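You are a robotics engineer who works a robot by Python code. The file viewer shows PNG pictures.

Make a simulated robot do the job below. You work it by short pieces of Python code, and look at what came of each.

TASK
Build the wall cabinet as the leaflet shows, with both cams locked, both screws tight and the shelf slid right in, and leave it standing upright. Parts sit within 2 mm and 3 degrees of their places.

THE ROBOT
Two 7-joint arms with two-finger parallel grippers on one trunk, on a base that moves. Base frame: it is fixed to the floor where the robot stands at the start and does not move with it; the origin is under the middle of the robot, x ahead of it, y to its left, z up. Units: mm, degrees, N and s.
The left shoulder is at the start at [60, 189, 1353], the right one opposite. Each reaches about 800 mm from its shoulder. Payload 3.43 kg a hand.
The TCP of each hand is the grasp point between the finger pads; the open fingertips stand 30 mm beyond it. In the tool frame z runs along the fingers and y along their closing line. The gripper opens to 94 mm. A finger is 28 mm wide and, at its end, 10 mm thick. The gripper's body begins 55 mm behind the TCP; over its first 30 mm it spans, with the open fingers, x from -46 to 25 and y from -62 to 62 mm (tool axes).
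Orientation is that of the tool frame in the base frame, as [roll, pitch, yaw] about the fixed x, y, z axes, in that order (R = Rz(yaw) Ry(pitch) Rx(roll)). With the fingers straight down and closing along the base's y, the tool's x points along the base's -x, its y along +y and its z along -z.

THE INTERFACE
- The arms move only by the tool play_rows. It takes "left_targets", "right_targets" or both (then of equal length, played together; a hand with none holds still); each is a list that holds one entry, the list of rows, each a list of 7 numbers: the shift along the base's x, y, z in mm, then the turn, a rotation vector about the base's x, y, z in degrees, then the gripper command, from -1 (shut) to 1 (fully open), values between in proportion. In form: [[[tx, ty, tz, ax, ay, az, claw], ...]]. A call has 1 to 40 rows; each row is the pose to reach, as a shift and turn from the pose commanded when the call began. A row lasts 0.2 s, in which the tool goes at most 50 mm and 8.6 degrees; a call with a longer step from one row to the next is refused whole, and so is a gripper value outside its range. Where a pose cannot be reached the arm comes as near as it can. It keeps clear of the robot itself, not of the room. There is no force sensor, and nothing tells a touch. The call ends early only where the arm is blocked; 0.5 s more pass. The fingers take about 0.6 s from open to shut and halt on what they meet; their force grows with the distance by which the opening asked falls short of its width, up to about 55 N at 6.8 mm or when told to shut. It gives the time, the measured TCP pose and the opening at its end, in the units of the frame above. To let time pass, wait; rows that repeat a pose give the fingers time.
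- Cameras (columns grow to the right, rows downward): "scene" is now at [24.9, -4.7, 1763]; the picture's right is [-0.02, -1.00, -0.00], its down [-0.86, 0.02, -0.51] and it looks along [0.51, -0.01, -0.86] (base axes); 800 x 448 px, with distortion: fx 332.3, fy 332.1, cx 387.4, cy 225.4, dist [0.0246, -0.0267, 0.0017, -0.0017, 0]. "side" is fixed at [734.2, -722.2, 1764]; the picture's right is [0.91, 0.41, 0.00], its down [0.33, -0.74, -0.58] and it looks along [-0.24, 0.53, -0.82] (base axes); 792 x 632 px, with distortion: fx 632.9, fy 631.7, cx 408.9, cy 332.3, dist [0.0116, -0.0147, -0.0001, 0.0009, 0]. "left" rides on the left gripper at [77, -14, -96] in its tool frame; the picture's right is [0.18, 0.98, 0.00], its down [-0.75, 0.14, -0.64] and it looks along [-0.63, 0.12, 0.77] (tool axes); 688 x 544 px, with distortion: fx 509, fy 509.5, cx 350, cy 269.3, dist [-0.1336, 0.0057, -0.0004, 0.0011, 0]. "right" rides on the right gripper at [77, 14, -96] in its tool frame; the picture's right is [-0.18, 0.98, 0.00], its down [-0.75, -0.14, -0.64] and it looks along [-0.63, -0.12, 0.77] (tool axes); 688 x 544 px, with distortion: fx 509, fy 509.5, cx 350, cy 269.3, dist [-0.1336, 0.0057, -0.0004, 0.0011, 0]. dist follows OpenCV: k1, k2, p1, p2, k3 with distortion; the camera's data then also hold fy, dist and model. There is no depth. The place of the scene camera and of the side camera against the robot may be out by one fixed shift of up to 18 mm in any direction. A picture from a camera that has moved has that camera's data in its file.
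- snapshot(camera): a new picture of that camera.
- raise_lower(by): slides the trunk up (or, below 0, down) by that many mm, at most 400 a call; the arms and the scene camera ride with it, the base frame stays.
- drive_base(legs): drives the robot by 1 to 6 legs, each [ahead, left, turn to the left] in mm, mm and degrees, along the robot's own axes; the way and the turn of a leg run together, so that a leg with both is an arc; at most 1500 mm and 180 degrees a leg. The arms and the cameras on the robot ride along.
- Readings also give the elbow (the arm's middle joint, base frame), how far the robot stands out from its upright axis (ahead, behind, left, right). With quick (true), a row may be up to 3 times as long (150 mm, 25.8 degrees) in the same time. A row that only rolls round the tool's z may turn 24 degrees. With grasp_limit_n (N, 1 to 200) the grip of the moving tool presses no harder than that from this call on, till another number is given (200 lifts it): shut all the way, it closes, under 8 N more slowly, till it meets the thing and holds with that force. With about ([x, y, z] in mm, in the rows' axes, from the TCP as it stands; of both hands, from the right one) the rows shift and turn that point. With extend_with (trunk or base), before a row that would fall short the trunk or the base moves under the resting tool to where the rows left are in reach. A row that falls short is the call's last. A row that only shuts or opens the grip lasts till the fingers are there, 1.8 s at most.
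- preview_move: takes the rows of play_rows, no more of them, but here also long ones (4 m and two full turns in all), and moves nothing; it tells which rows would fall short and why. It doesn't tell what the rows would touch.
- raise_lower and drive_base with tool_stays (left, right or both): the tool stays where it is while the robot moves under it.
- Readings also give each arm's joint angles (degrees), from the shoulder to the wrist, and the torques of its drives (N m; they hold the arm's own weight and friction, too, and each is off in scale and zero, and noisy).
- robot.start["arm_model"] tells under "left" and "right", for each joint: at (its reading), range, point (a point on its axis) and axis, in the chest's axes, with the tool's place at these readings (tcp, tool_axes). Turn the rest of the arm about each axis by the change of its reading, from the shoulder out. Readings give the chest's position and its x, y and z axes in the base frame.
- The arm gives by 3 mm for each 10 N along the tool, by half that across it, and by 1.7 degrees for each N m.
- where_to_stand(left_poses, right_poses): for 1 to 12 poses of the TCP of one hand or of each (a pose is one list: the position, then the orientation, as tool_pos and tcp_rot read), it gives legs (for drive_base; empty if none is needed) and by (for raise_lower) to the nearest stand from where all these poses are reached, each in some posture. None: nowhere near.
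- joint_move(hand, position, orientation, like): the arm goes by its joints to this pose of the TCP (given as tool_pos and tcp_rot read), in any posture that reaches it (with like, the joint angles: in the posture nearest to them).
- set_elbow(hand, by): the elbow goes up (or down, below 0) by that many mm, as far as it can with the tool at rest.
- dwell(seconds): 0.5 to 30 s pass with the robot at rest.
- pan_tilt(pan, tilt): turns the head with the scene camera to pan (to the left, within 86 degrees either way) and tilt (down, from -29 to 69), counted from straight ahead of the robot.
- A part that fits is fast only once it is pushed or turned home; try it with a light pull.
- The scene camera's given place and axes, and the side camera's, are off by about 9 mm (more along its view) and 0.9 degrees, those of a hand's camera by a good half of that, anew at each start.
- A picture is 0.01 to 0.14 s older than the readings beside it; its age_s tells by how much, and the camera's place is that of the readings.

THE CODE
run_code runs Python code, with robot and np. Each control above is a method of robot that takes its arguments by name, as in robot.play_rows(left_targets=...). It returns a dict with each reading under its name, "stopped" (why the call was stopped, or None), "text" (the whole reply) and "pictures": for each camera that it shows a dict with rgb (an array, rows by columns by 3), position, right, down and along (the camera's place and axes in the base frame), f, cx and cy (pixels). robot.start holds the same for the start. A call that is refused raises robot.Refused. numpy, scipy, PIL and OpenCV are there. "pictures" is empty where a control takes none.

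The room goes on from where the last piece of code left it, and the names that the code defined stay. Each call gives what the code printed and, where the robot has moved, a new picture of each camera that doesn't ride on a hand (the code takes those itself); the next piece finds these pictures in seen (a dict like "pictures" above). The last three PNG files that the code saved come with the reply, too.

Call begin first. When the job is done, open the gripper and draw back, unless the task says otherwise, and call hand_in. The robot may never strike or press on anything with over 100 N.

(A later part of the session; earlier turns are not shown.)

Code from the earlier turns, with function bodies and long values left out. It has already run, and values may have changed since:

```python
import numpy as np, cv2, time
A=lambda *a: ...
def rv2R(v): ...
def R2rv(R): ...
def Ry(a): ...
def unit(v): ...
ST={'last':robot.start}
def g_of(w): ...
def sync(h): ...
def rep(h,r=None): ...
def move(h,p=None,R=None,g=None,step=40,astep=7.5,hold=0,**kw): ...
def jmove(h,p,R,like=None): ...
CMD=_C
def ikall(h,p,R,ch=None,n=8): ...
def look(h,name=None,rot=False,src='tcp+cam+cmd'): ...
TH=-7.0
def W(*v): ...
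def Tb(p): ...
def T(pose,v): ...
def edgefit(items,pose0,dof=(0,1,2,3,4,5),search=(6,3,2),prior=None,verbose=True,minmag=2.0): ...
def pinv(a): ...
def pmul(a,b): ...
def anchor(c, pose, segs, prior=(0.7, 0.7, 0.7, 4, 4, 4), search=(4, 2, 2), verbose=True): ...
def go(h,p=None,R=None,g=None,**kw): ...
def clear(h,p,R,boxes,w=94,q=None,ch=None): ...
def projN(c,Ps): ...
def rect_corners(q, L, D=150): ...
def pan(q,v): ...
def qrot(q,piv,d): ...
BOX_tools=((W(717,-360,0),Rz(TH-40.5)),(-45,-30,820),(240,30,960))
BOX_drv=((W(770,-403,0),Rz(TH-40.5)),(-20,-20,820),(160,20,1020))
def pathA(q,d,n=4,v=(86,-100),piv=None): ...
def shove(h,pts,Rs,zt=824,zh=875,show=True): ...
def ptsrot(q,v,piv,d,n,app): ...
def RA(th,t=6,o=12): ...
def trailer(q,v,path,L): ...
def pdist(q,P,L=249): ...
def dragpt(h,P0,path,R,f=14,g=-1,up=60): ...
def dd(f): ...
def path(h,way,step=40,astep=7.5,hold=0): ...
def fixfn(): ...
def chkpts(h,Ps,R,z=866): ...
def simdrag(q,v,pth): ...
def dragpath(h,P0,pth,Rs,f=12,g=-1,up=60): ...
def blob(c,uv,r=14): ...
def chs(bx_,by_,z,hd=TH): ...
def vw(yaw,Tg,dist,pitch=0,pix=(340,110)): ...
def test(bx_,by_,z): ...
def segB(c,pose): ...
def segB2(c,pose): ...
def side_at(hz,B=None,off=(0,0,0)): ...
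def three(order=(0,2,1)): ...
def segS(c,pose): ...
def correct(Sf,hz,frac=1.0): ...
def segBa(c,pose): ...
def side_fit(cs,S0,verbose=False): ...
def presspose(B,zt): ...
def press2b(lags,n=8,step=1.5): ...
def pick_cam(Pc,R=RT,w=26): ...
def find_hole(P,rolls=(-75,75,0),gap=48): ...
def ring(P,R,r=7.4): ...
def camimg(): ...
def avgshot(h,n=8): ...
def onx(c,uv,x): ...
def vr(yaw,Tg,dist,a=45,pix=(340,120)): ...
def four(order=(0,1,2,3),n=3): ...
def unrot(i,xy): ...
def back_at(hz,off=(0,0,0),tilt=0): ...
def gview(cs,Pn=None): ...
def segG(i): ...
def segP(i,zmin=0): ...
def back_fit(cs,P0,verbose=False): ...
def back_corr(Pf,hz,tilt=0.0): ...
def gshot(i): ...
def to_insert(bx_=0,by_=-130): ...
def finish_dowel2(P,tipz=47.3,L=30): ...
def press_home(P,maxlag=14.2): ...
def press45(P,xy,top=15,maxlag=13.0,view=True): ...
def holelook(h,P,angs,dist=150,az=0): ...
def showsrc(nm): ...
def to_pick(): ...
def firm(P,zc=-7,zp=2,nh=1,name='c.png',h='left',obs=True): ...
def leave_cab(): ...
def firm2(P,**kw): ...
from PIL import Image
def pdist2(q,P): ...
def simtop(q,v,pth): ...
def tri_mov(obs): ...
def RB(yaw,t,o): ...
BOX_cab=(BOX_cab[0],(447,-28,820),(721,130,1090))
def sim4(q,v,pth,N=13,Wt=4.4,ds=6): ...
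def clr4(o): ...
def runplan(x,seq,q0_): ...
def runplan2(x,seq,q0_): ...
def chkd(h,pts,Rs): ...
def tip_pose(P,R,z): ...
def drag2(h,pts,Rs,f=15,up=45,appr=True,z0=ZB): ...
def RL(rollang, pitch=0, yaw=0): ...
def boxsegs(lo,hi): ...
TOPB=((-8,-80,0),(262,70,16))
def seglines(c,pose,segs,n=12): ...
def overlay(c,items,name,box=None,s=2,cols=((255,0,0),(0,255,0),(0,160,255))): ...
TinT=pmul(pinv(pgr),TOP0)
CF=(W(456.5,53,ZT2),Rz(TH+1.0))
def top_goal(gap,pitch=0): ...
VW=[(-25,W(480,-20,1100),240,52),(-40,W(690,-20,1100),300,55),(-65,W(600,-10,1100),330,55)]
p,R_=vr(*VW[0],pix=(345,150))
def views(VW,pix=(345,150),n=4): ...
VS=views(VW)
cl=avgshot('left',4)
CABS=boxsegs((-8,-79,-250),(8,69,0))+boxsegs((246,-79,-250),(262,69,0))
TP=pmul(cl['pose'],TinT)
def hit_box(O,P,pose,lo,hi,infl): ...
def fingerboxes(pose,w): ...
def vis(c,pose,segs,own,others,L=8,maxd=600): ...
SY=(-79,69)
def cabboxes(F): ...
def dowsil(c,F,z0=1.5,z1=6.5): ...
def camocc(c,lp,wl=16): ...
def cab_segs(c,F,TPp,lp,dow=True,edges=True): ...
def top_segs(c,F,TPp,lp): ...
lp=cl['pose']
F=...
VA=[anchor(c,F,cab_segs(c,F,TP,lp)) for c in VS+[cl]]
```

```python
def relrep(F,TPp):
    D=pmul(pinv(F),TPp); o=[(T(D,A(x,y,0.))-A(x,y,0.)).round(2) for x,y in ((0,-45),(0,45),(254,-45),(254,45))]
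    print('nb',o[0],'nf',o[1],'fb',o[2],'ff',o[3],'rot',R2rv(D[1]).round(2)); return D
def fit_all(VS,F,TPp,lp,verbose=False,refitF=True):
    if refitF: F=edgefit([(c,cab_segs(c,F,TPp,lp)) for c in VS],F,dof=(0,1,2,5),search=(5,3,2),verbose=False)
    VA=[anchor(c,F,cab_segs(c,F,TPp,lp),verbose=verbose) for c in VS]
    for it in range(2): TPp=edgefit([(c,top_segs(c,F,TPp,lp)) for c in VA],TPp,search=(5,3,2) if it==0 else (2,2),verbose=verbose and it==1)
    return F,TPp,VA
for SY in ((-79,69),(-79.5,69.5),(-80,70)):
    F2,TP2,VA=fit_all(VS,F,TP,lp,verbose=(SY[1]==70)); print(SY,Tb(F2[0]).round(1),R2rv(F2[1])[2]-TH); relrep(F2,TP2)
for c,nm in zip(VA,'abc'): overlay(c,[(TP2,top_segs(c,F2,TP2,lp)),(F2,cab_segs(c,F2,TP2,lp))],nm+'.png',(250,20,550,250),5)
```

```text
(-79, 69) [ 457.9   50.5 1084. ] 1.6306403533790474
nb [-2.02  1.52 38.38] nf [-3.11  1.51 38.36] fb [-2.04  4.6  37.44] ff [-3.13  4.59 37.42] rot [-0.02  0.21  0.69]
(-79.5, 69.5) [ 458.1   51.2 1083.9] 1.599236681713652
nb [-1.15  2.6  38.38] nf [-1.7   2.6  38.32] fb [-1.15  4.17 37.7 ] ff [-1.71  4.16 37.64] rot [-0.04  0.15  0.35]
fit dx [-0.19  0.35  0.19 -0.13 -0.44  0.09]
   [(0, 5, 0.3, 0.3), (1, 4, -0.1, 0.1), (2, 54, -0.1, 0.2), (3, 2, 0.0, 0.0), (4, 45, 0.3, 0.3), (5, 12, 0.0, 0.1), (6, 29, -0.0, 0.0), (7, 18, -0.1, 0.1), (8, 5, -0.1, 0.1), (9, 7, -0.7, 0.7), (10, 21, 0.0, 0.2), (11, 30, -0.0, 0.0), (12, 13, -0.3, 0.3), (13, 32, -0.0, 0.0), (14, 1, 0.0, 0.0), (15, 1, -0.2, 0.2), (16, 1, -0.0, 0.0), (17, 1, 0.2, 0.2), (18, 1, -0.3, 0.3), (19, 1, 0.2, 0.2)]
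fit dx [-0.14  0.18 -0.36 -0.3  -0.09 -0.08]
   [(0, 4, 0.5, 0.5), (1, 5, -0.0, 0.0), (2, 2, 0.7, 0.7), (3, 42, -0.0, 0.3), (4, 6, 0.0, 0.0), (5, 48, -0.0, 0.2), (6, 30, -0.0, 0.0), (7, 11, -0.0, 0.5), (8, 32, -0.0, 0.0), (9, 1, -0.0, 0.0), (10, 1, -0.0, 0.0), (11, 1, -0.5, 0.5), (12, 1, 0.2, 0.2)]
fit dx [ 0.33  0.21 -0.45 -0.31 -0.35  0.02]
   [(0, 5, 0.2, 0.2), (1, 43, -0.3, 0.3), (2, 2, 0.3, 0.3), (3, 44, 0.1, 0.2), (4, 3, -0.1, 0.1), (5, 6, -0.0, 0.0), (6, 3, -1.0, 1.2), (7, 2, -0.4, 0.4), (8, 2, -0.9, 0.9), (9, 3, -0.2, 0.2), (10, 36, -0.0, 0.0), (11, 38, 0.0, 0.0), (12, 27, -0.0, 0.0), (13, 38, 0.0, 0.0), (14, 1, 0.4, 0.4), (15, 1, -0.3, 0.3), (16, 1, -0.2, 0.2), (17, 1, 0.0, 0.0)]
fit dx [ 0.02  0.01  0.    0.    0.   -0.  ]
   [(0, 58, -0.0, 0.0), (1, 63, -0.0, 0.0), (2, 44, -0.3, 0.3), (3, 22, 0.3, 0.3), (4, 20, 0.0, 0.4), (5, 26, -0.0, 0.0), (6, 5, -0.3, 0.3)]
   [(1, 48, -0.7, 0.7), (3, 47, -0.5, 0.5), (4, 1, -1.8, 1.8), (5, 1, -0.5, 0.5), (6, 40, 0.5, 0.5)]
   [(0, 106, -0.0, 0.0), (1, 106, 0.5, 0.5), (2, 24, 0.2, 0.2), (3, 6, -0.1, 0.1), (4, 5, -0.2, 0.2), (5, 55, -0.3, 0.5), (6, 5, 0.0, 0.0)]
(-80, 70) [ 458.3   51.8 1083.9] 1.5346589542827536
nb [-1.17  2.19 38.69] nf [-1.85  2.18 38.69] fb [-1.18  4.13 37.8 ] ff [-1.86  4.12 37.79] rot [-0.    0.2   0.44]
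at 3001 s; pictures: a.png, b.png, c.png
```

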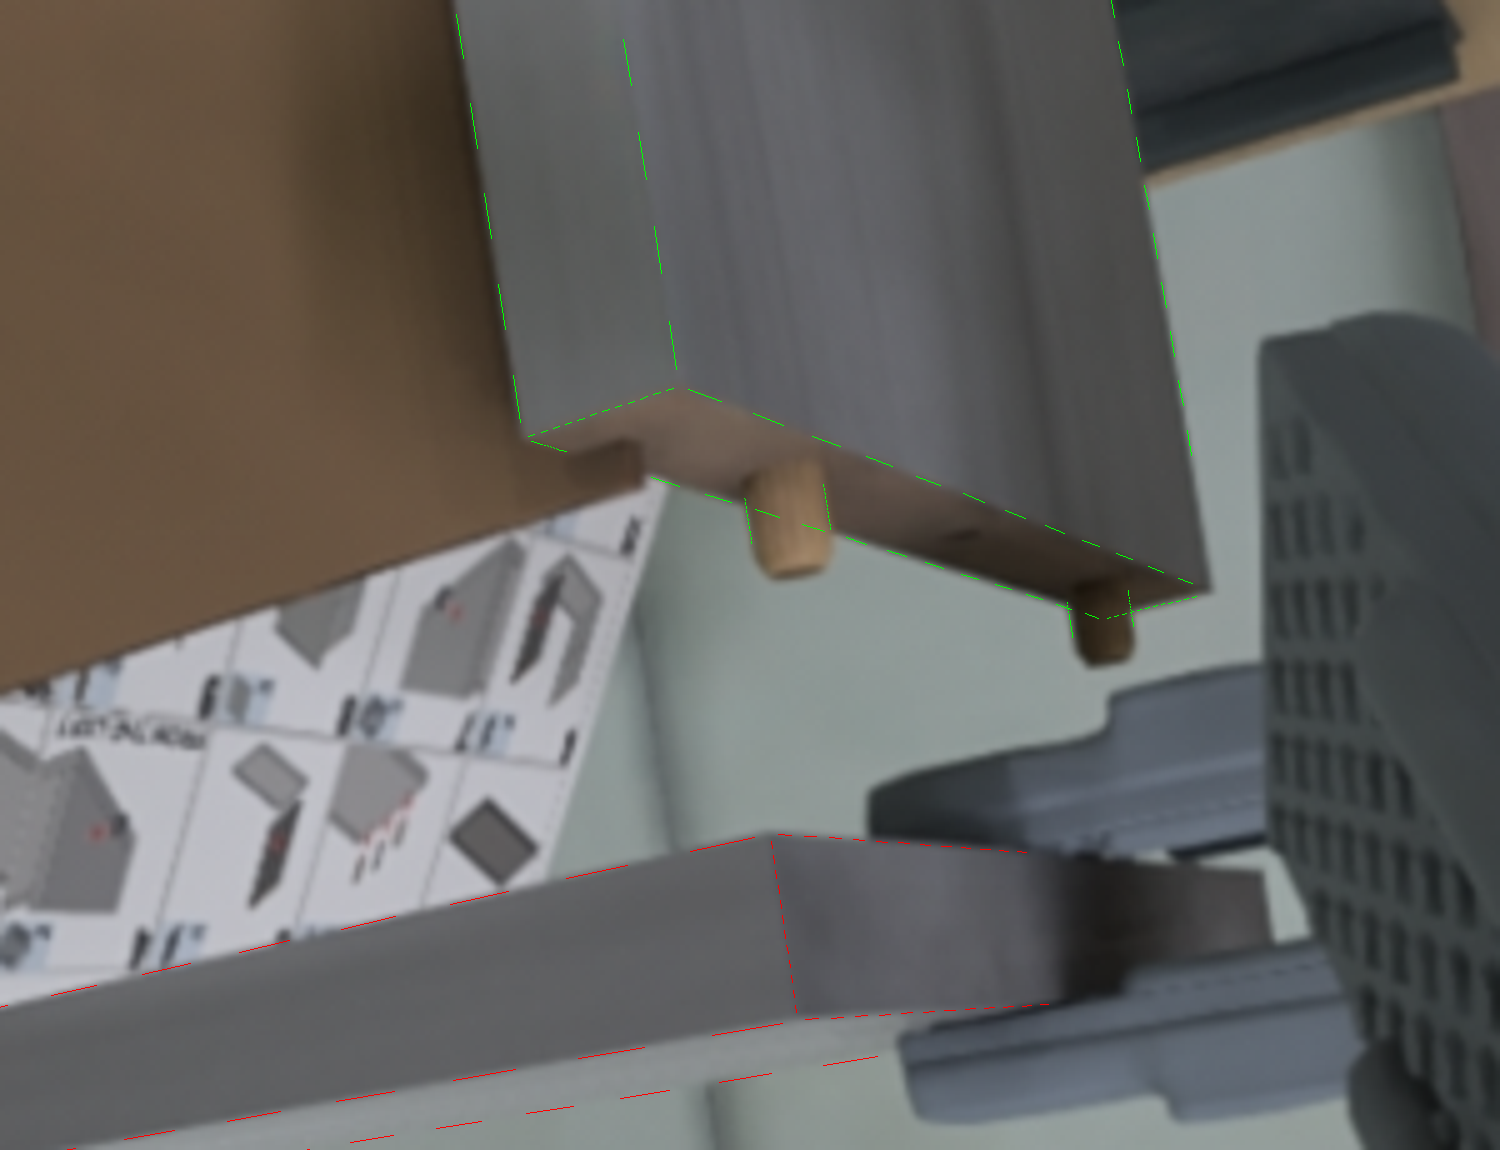

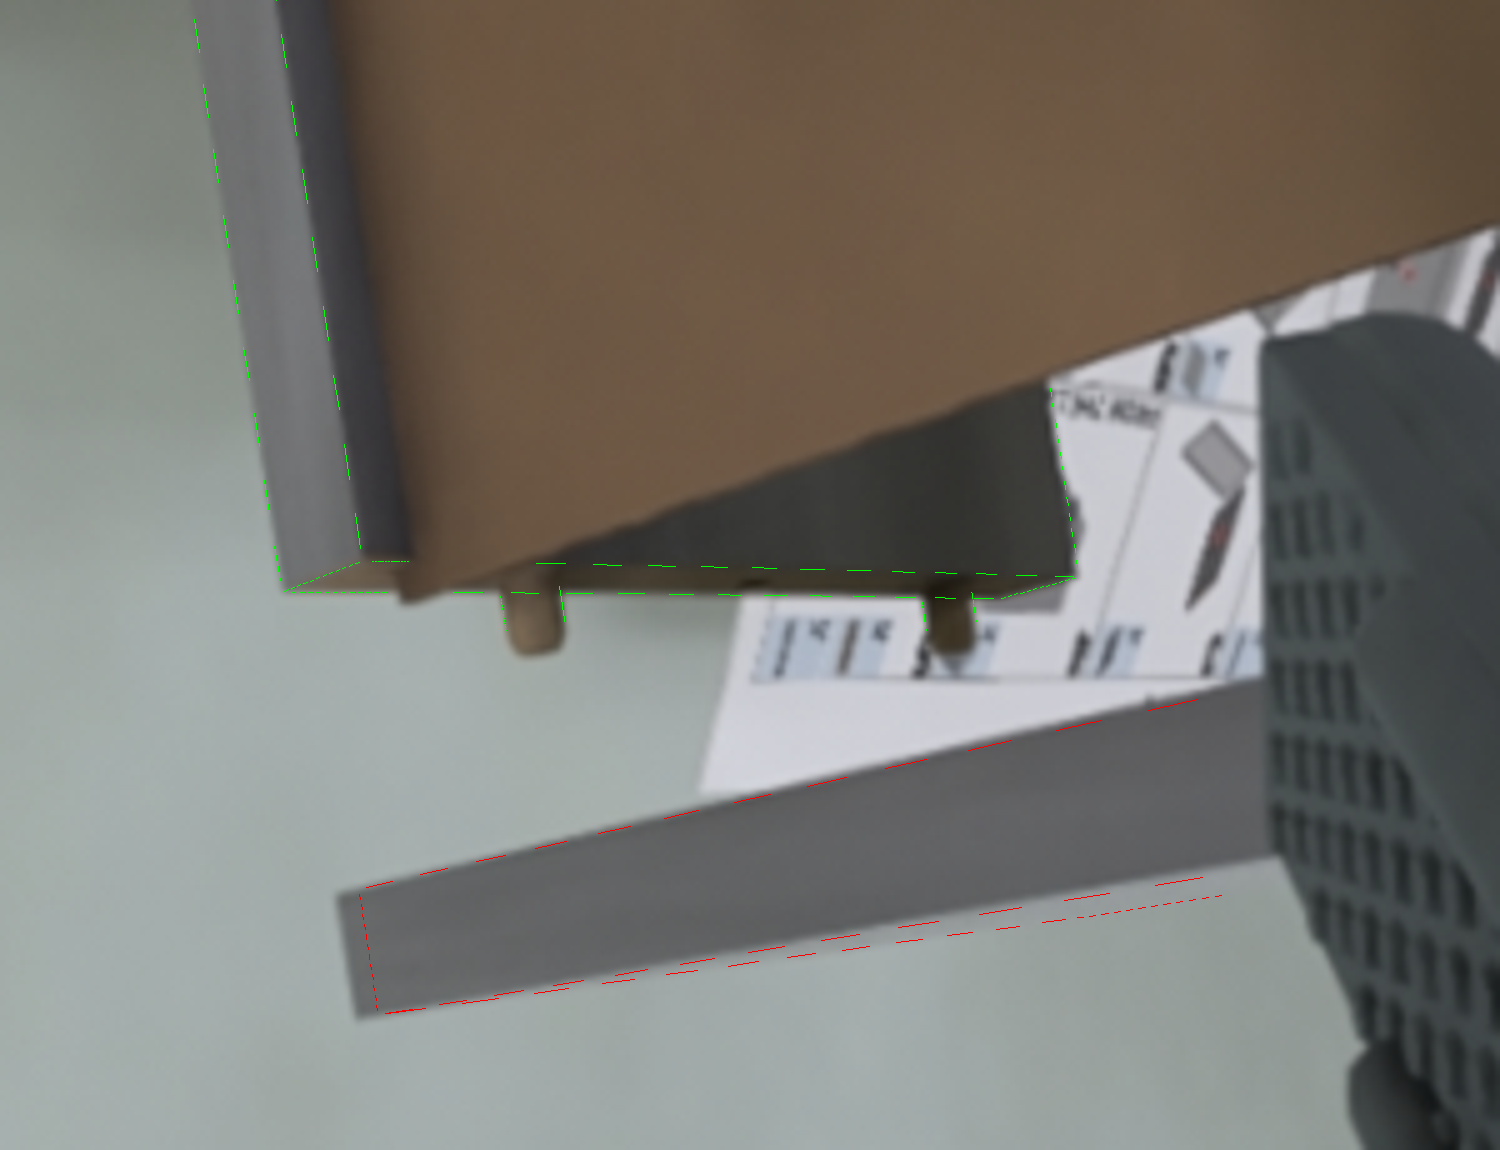

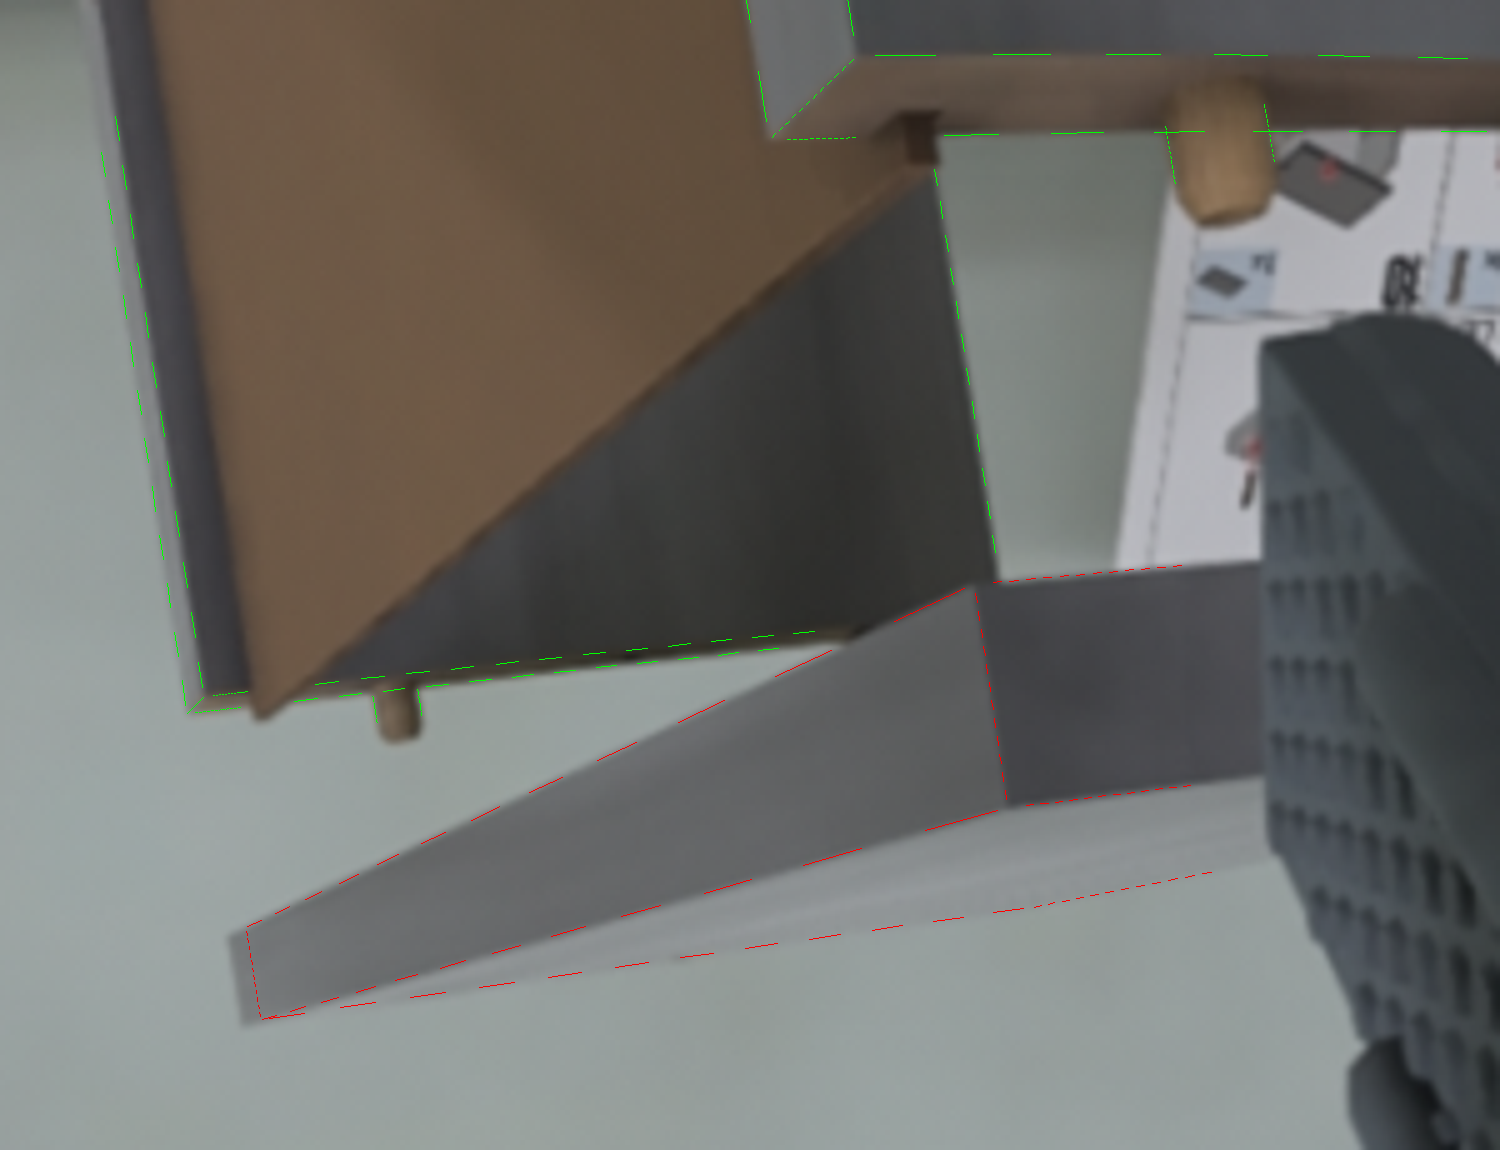

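```python
SY=(-80,70)
def top_segs(c,F,TPp,lp):
    S=vis(c,TPp,boxsegs(*TOPB),[(TPp,)+TOPB],cabboxes(F)+camocc(c,lp)); V=[s_ for s_ in S if abs(s_[0][2]-s_[1][2])>3]
    return S+V*14
def fit_all(VS,F,TPp,lp,verbose=False,refitF=True):
    if refitF: F=edgefit([(c,cab_segs(c,F,TPp,lp)) for c in VS],F,dof=(0,1,2,5),search=(5,3,2),verbose=False)
    VA=[anchor(c,F,cab_segs(c,F,TPp,lp),verbose=verbose) for c in VS]
    for it in range(2): TPp=edgefit([(c,top_segs(c,F,TPp,lp)) for c in VA],TPp,search=(7,4,2) if it==0 else (2,2),verbose=verbose and it==1)
    return F,TPp,VA
F2,TP2,VA=fit_all(VS,F2,TP,lp); D=relrep(F2,TP2)
def showfit(VA,F,TPp,lp,name='a.png',box=(250,20,550,250),s=3):
    ims=[np.array(overlay(c,[(TPp,top_segs(c,F,TPp,lp)),(F,cab_segs(c,F,TPp,lp))],None,box,s)) for c in VA]
    while len(ims)%2: ims.append(np.zeros_like(ims[0]))
    Image.fromarray(np.vstack([np.hstack(ims[i:i+2]) for i in range(0,len(ims),2)])).save(name)
showfit(VA,F2,TP2,lp)
```

```text
nb [-0.41  2.26 38.62] nf [ 0.16  2.26 38.36] fb [-0.41  0.67 38.17] ff [ 0.15  0.67 37.92] rot [-0.16  0.1  -0.36]
at 3001 s; pictures: a.png
```

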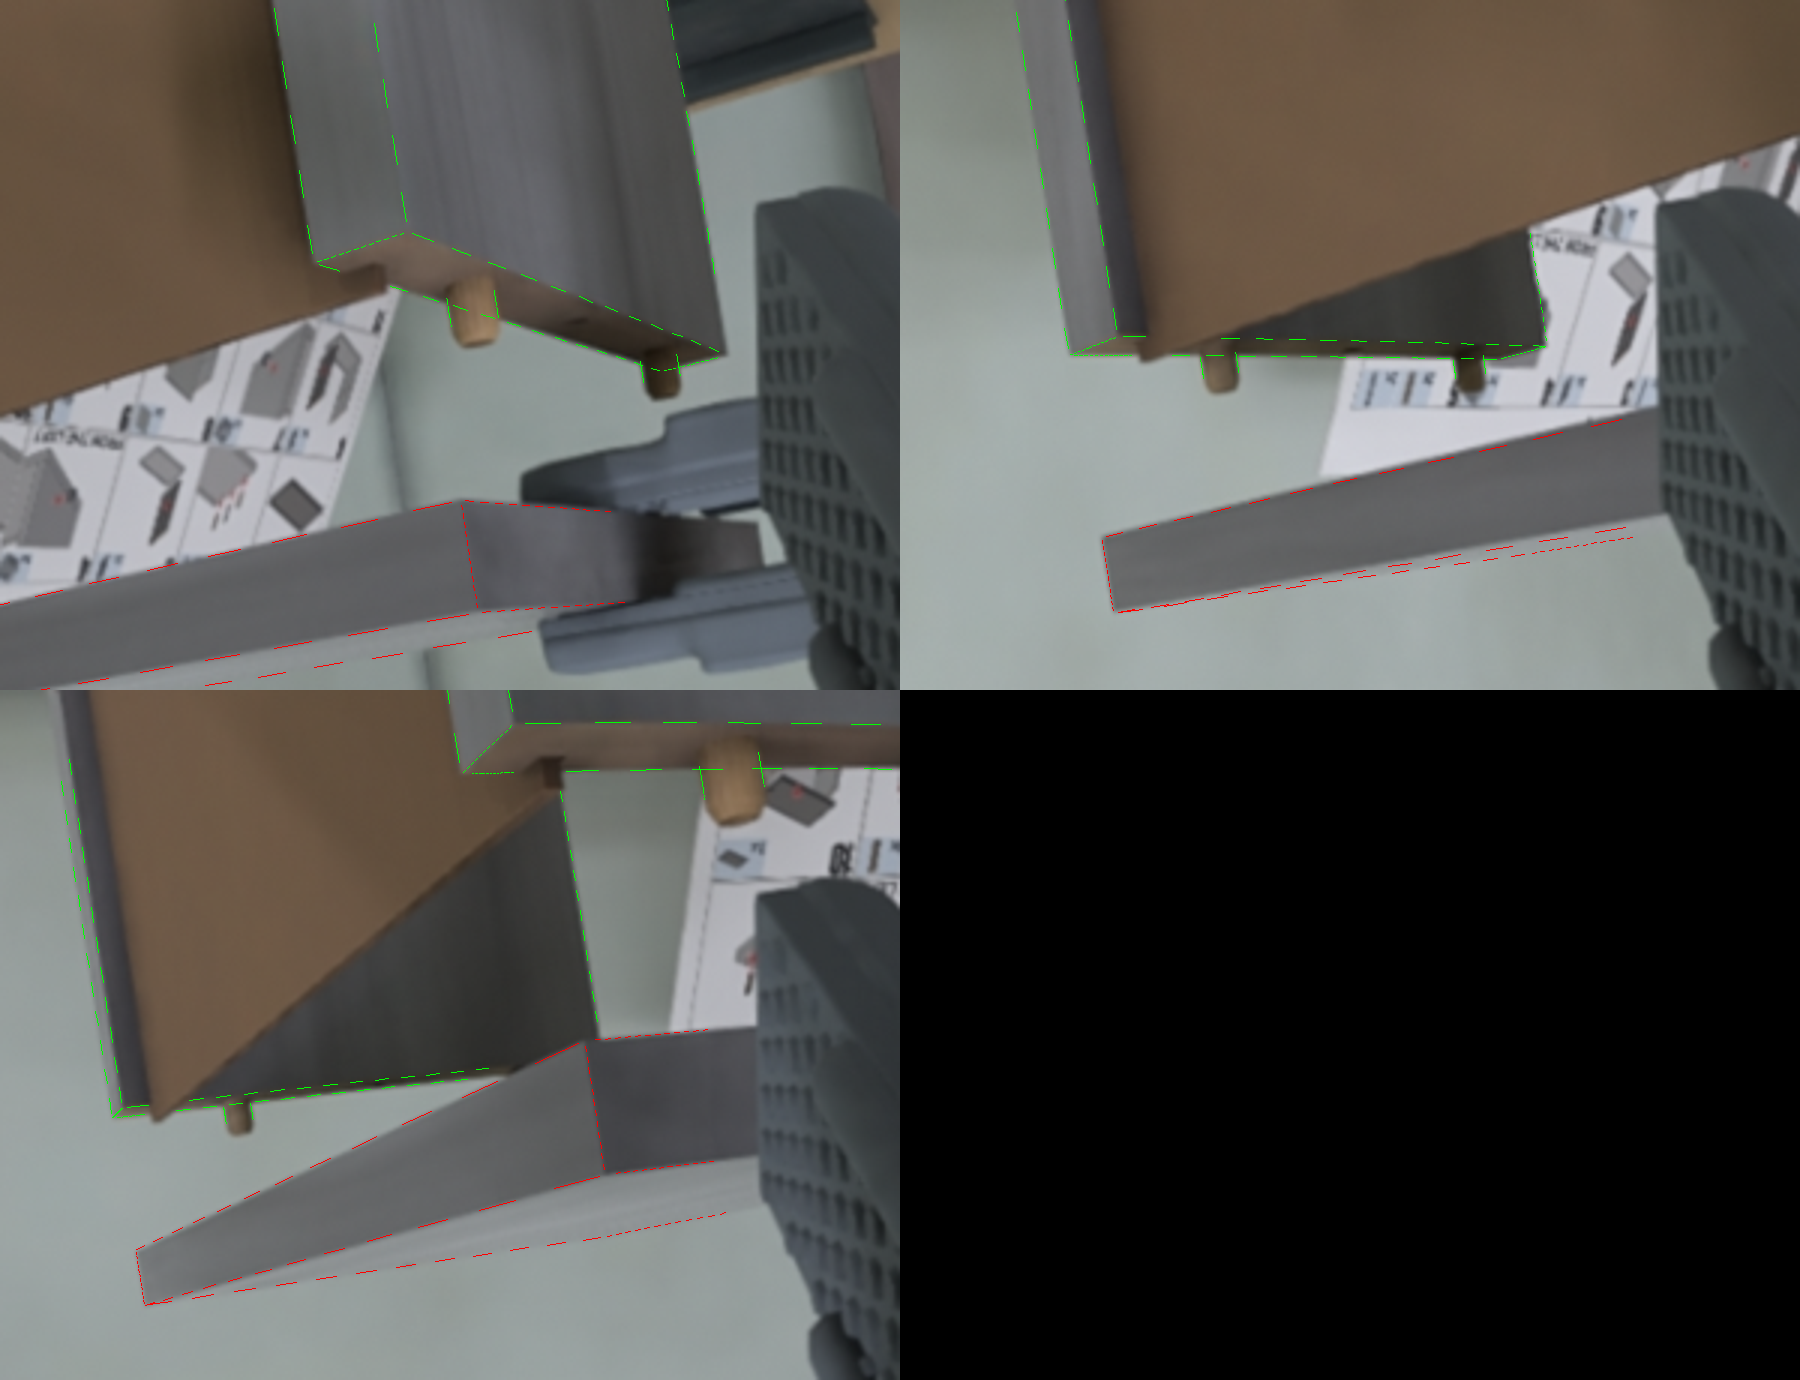

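```python
def steer(F,TPp,gap,pitch=0,dxy=(0,0),step=4):
    G=pmul(F,(A(dxy[0],dxy[1],gap),Ry(pitch))); Dm=pmul(G,pinv(TPp)); pn,Rn=pmul(Dm,(CMD['left'][0],CMD['left'][1]))
    move('left',pn,Rn,step=step,astep=1,hold=3,quiet=True); return G
F=F2; TP=steer(F,TP2,15.5)
VW=[(-65,W(600,-10,1090),330,55),(-25,W(480,-20,1090),240,52),(-40,W(690,-20,1090),300,55)]
VW=VW[1:]+VW[:1]
VS=views(VW); cl=look('left'); lp=cl['pose']
F,TP,VA=fit_all(VS,F,TP,lp); D=relrep(F,TP); showfit(VA,F,TP,lp)
```

```text
nb [-0.44 -1.53 13.03] nf [-0.63 -1.53 13.42] fb [-0.44 -1.01 13.83] ff [-0.63 -1.01 14.22] rot [ 0.25 -0.18  0.12]
at 3009 s; pictures: scene, side, a.png
```

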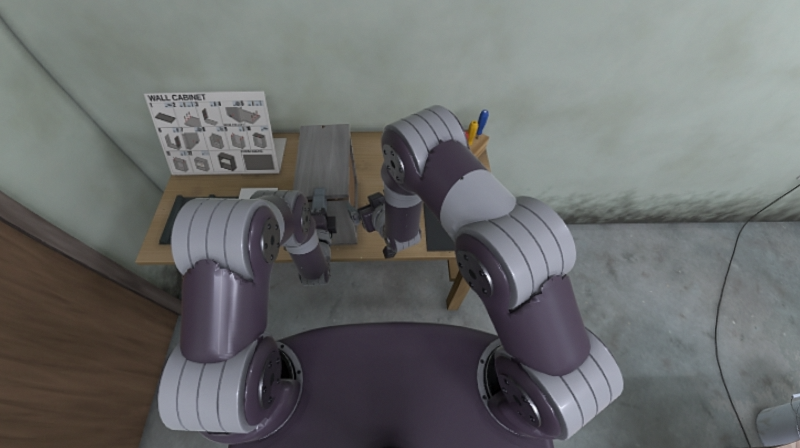

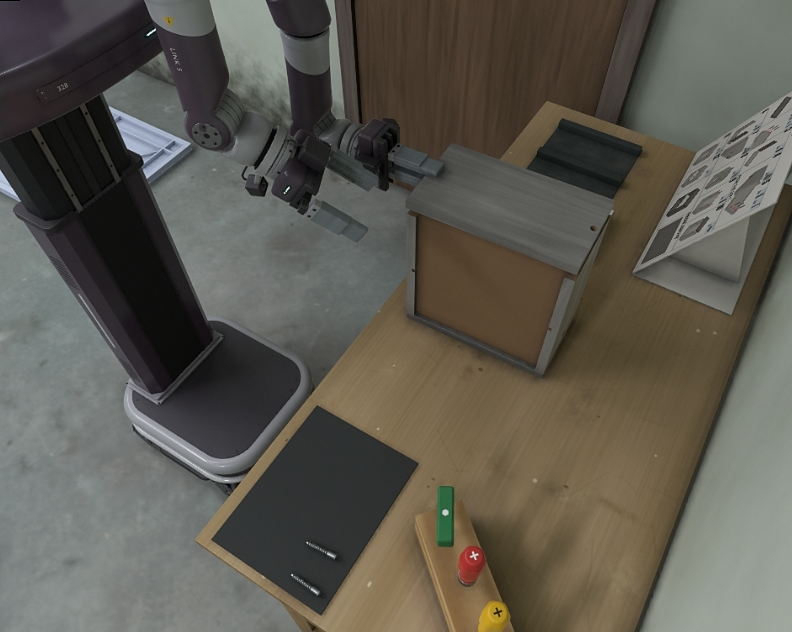

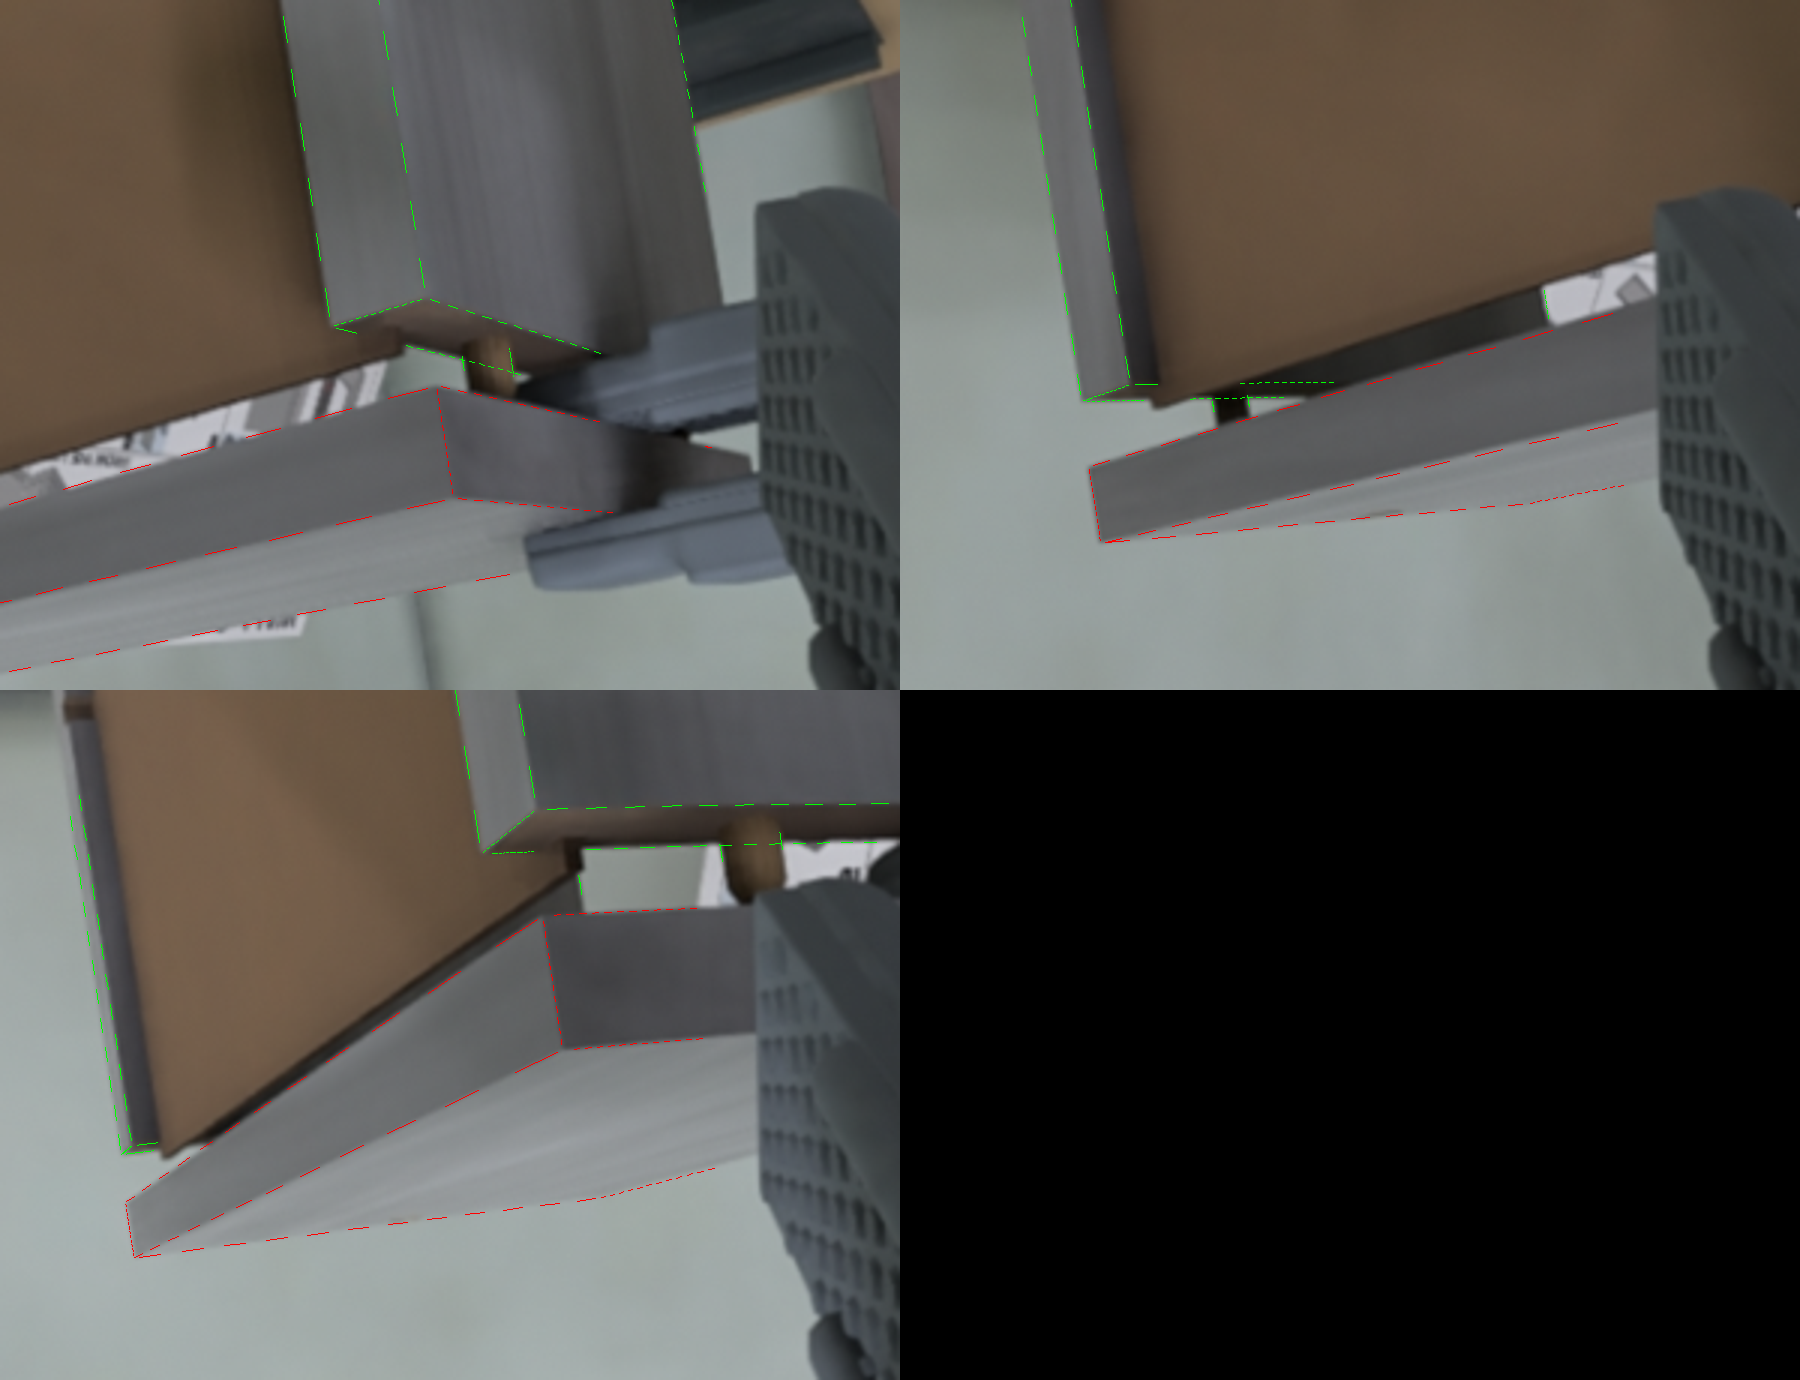

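```python
def fit1(F,TPp,dof=(1,2,3,4,5),name='a.png'):
    c=avgshot('right',4); lp=look('left')['pose']; ca=anchor(c,F,cab_segs(c,F,TPp,lp),verbose=False)
    for it in range(2): TPp=edgefit([(ca,top_segs(ca,F,TPp,lp))],TPp,dof=dof,search=(7,4,2) if it==0 else (2,2),verbose=False)
    relrep(F,TPp)
    if name: overlay(ca,[(TPp,top_segs(ca,F,TPp,lp)),(F,cab_segs(ca,F,TPp,lp))],name,(270,20,530,230),5)
    return TPp
TP=steer(F,TP,13.0); TP=fit1(F,TP)
```

```text
nb [ 0.08  0.02 12.51] nf [-0.08  0.01 12.14] fb [ 0.08  0.49 12.1 ] ff [-0.08  0.49 11.73] rot [-0.24  0.09  0.11]
at 3010 s; pictures: scene, side, a.png
```

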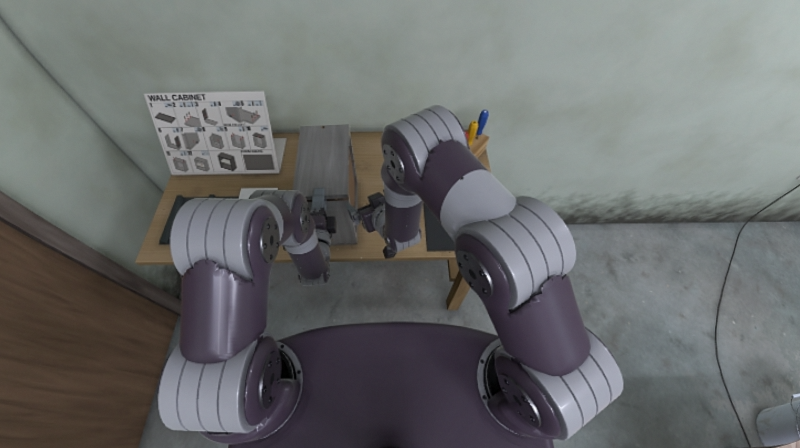

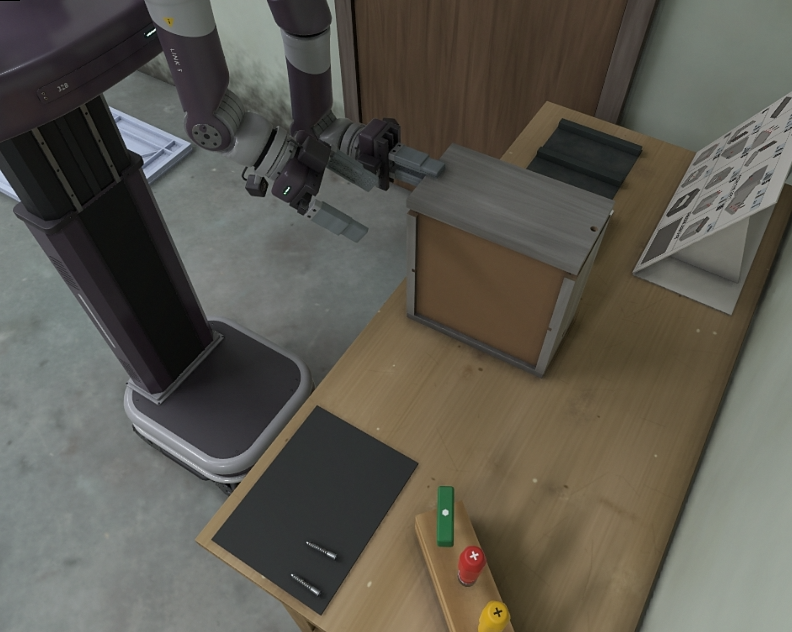

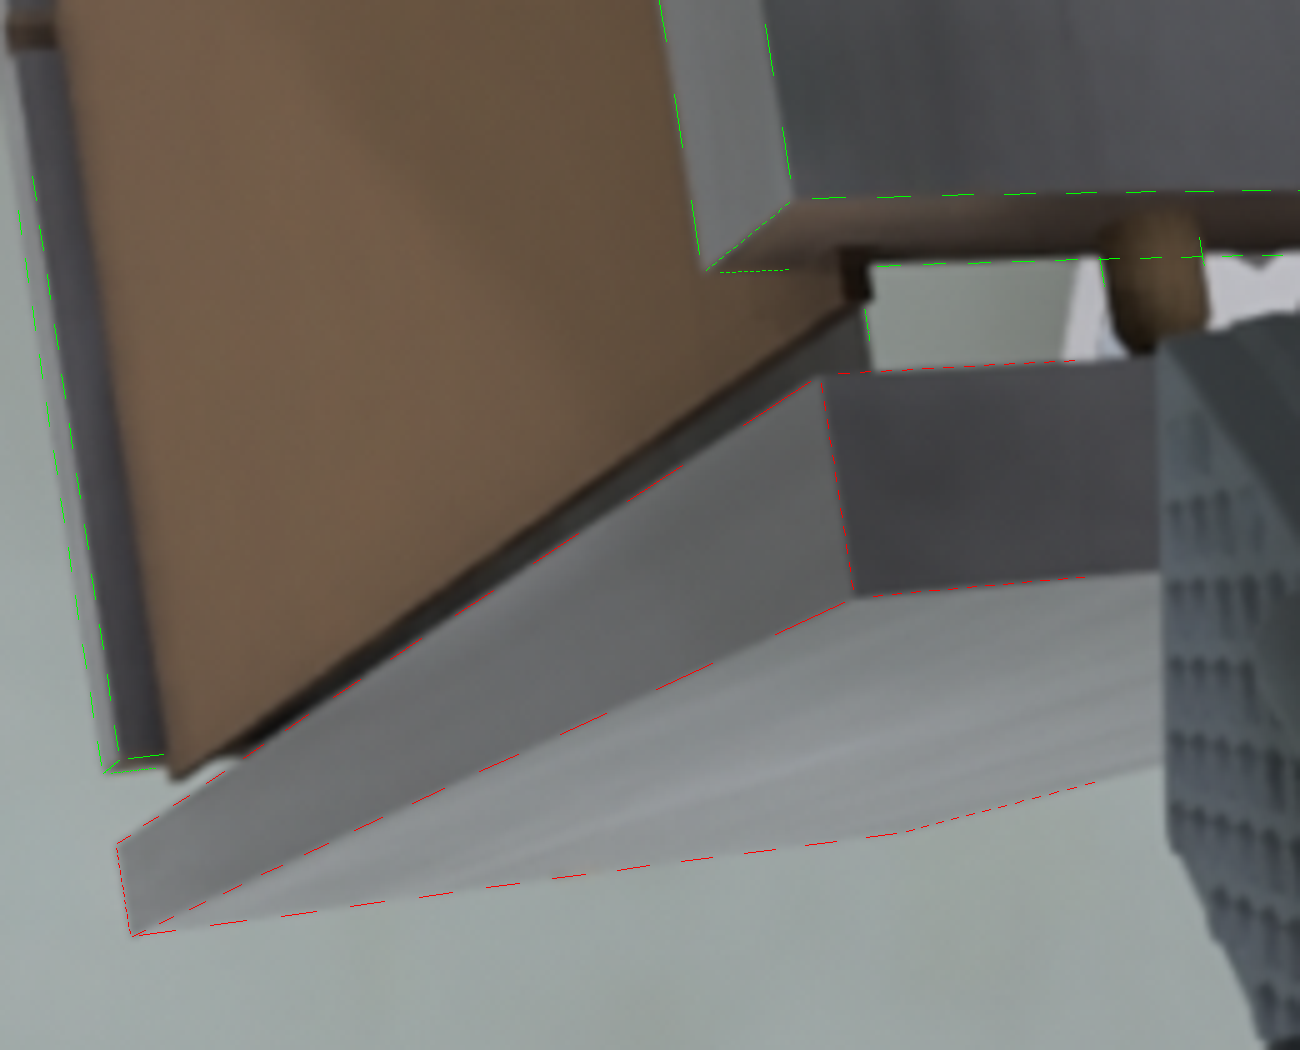

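```python
TP=steer(F,TP,12.2,pitch=1.0); TP=fit1(F,TP,name=None)
TP=steer(F,TP,12.0,pitch=1.9); TP=fit1(F,TP); rep('left')
```

```text
nb [ 0.08  0.57 11.89] nf [-0.09  0.57 12.04] fb [0.05 1.04 8.08] ff [-0.12  1.04  8.24] rot [0.1  0.86 0.11]
nb [ 0.11 -0.37 13.11] nf [-0.03 -0.37 13.27] fb [0.07 0.05 8.69] ff [-0.07  0.05  8.85] rot [0.1  1.   0.09]
left pos [ 440.9   -7.2 1106.6] rpy [91.2 -0.2 84.4] w 15.9 | dpos [-0.23  0.15  0.58] drot [ 0.11 -0.85  0.34] | J [ -2.  59.  67.  57.   4. -92. -90.] t 3012.2
at 3012 s; pictures: scene, side, a.png
```

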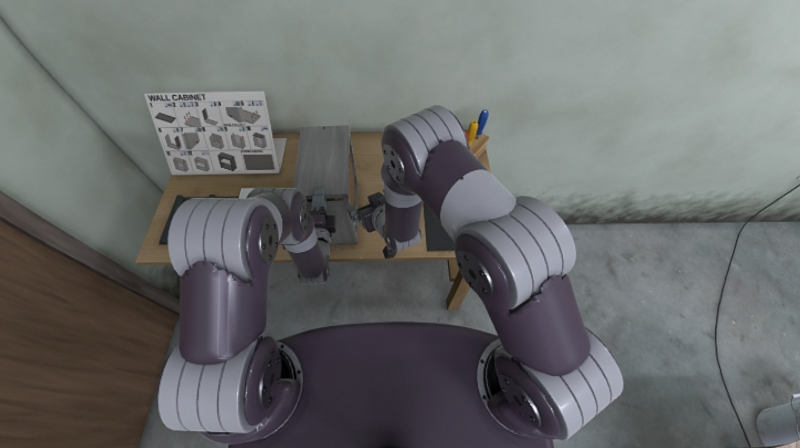

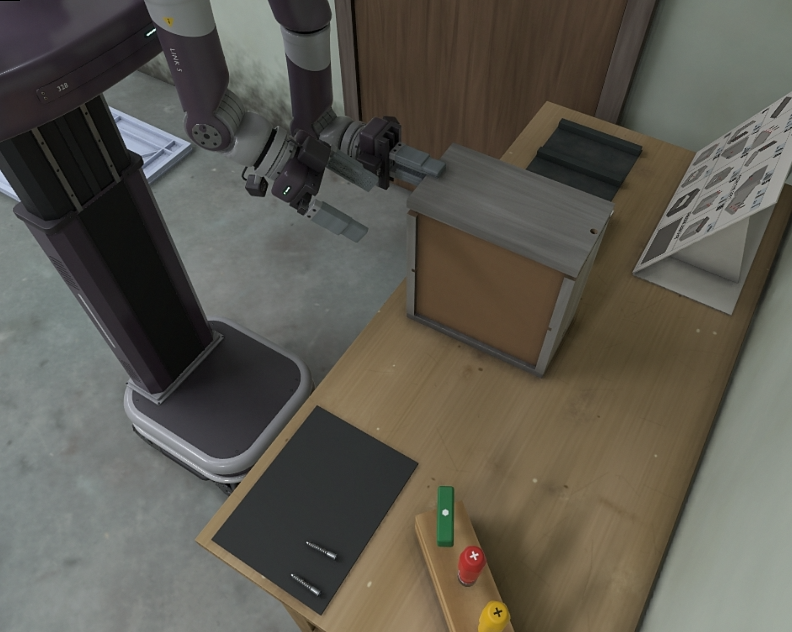

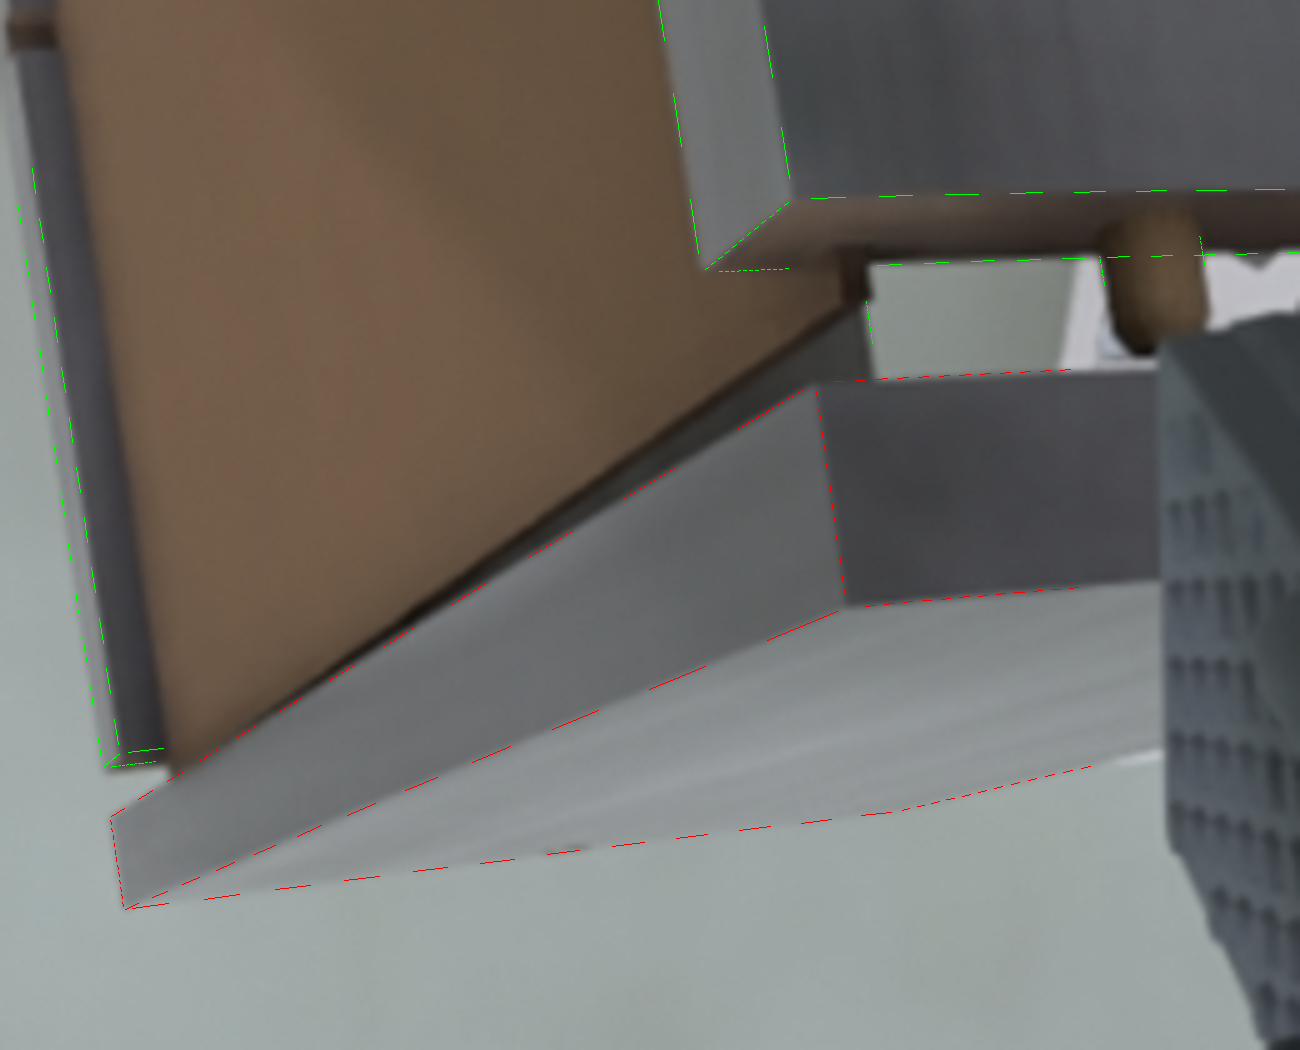

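```python
pc,Rc,_=CMD['left']; Rn=RL(0,0.6,R2rv(F[1])[2]-TH)
print(R2rv(Rc@Rn.T))
move('left',pc+A(0,0,0.7),Rc,g=g_of(21.5),hold=4,quiet=True); move('left',pc+A(0,0,0.7),rv2R(W(0,-1.2,0))@Rc,hold=3)
TP=fit1(F,TP)
```

```text
[ 0.14  1.42 -0.57]
left pos [ 439.5   -7.2 1105.8] rpy [90.8  0.1 84.2] w 21.9 | dpos [-1.63  0.15 -0.92] drot [-0.08 -0.02  0.14] | J [ -2.  59.  67.  57.   4. -92. -90.] t 3014.5 
nb [ 0.02 -0.   11.14] nf [-0.01 -0.   11.18] fb [-0.01  0.07  7.37] ff [-0.04  0.07  7.41] rot [0.03 0.85 0.02]
at 3015 s; pictures: scene, side, a.png
```

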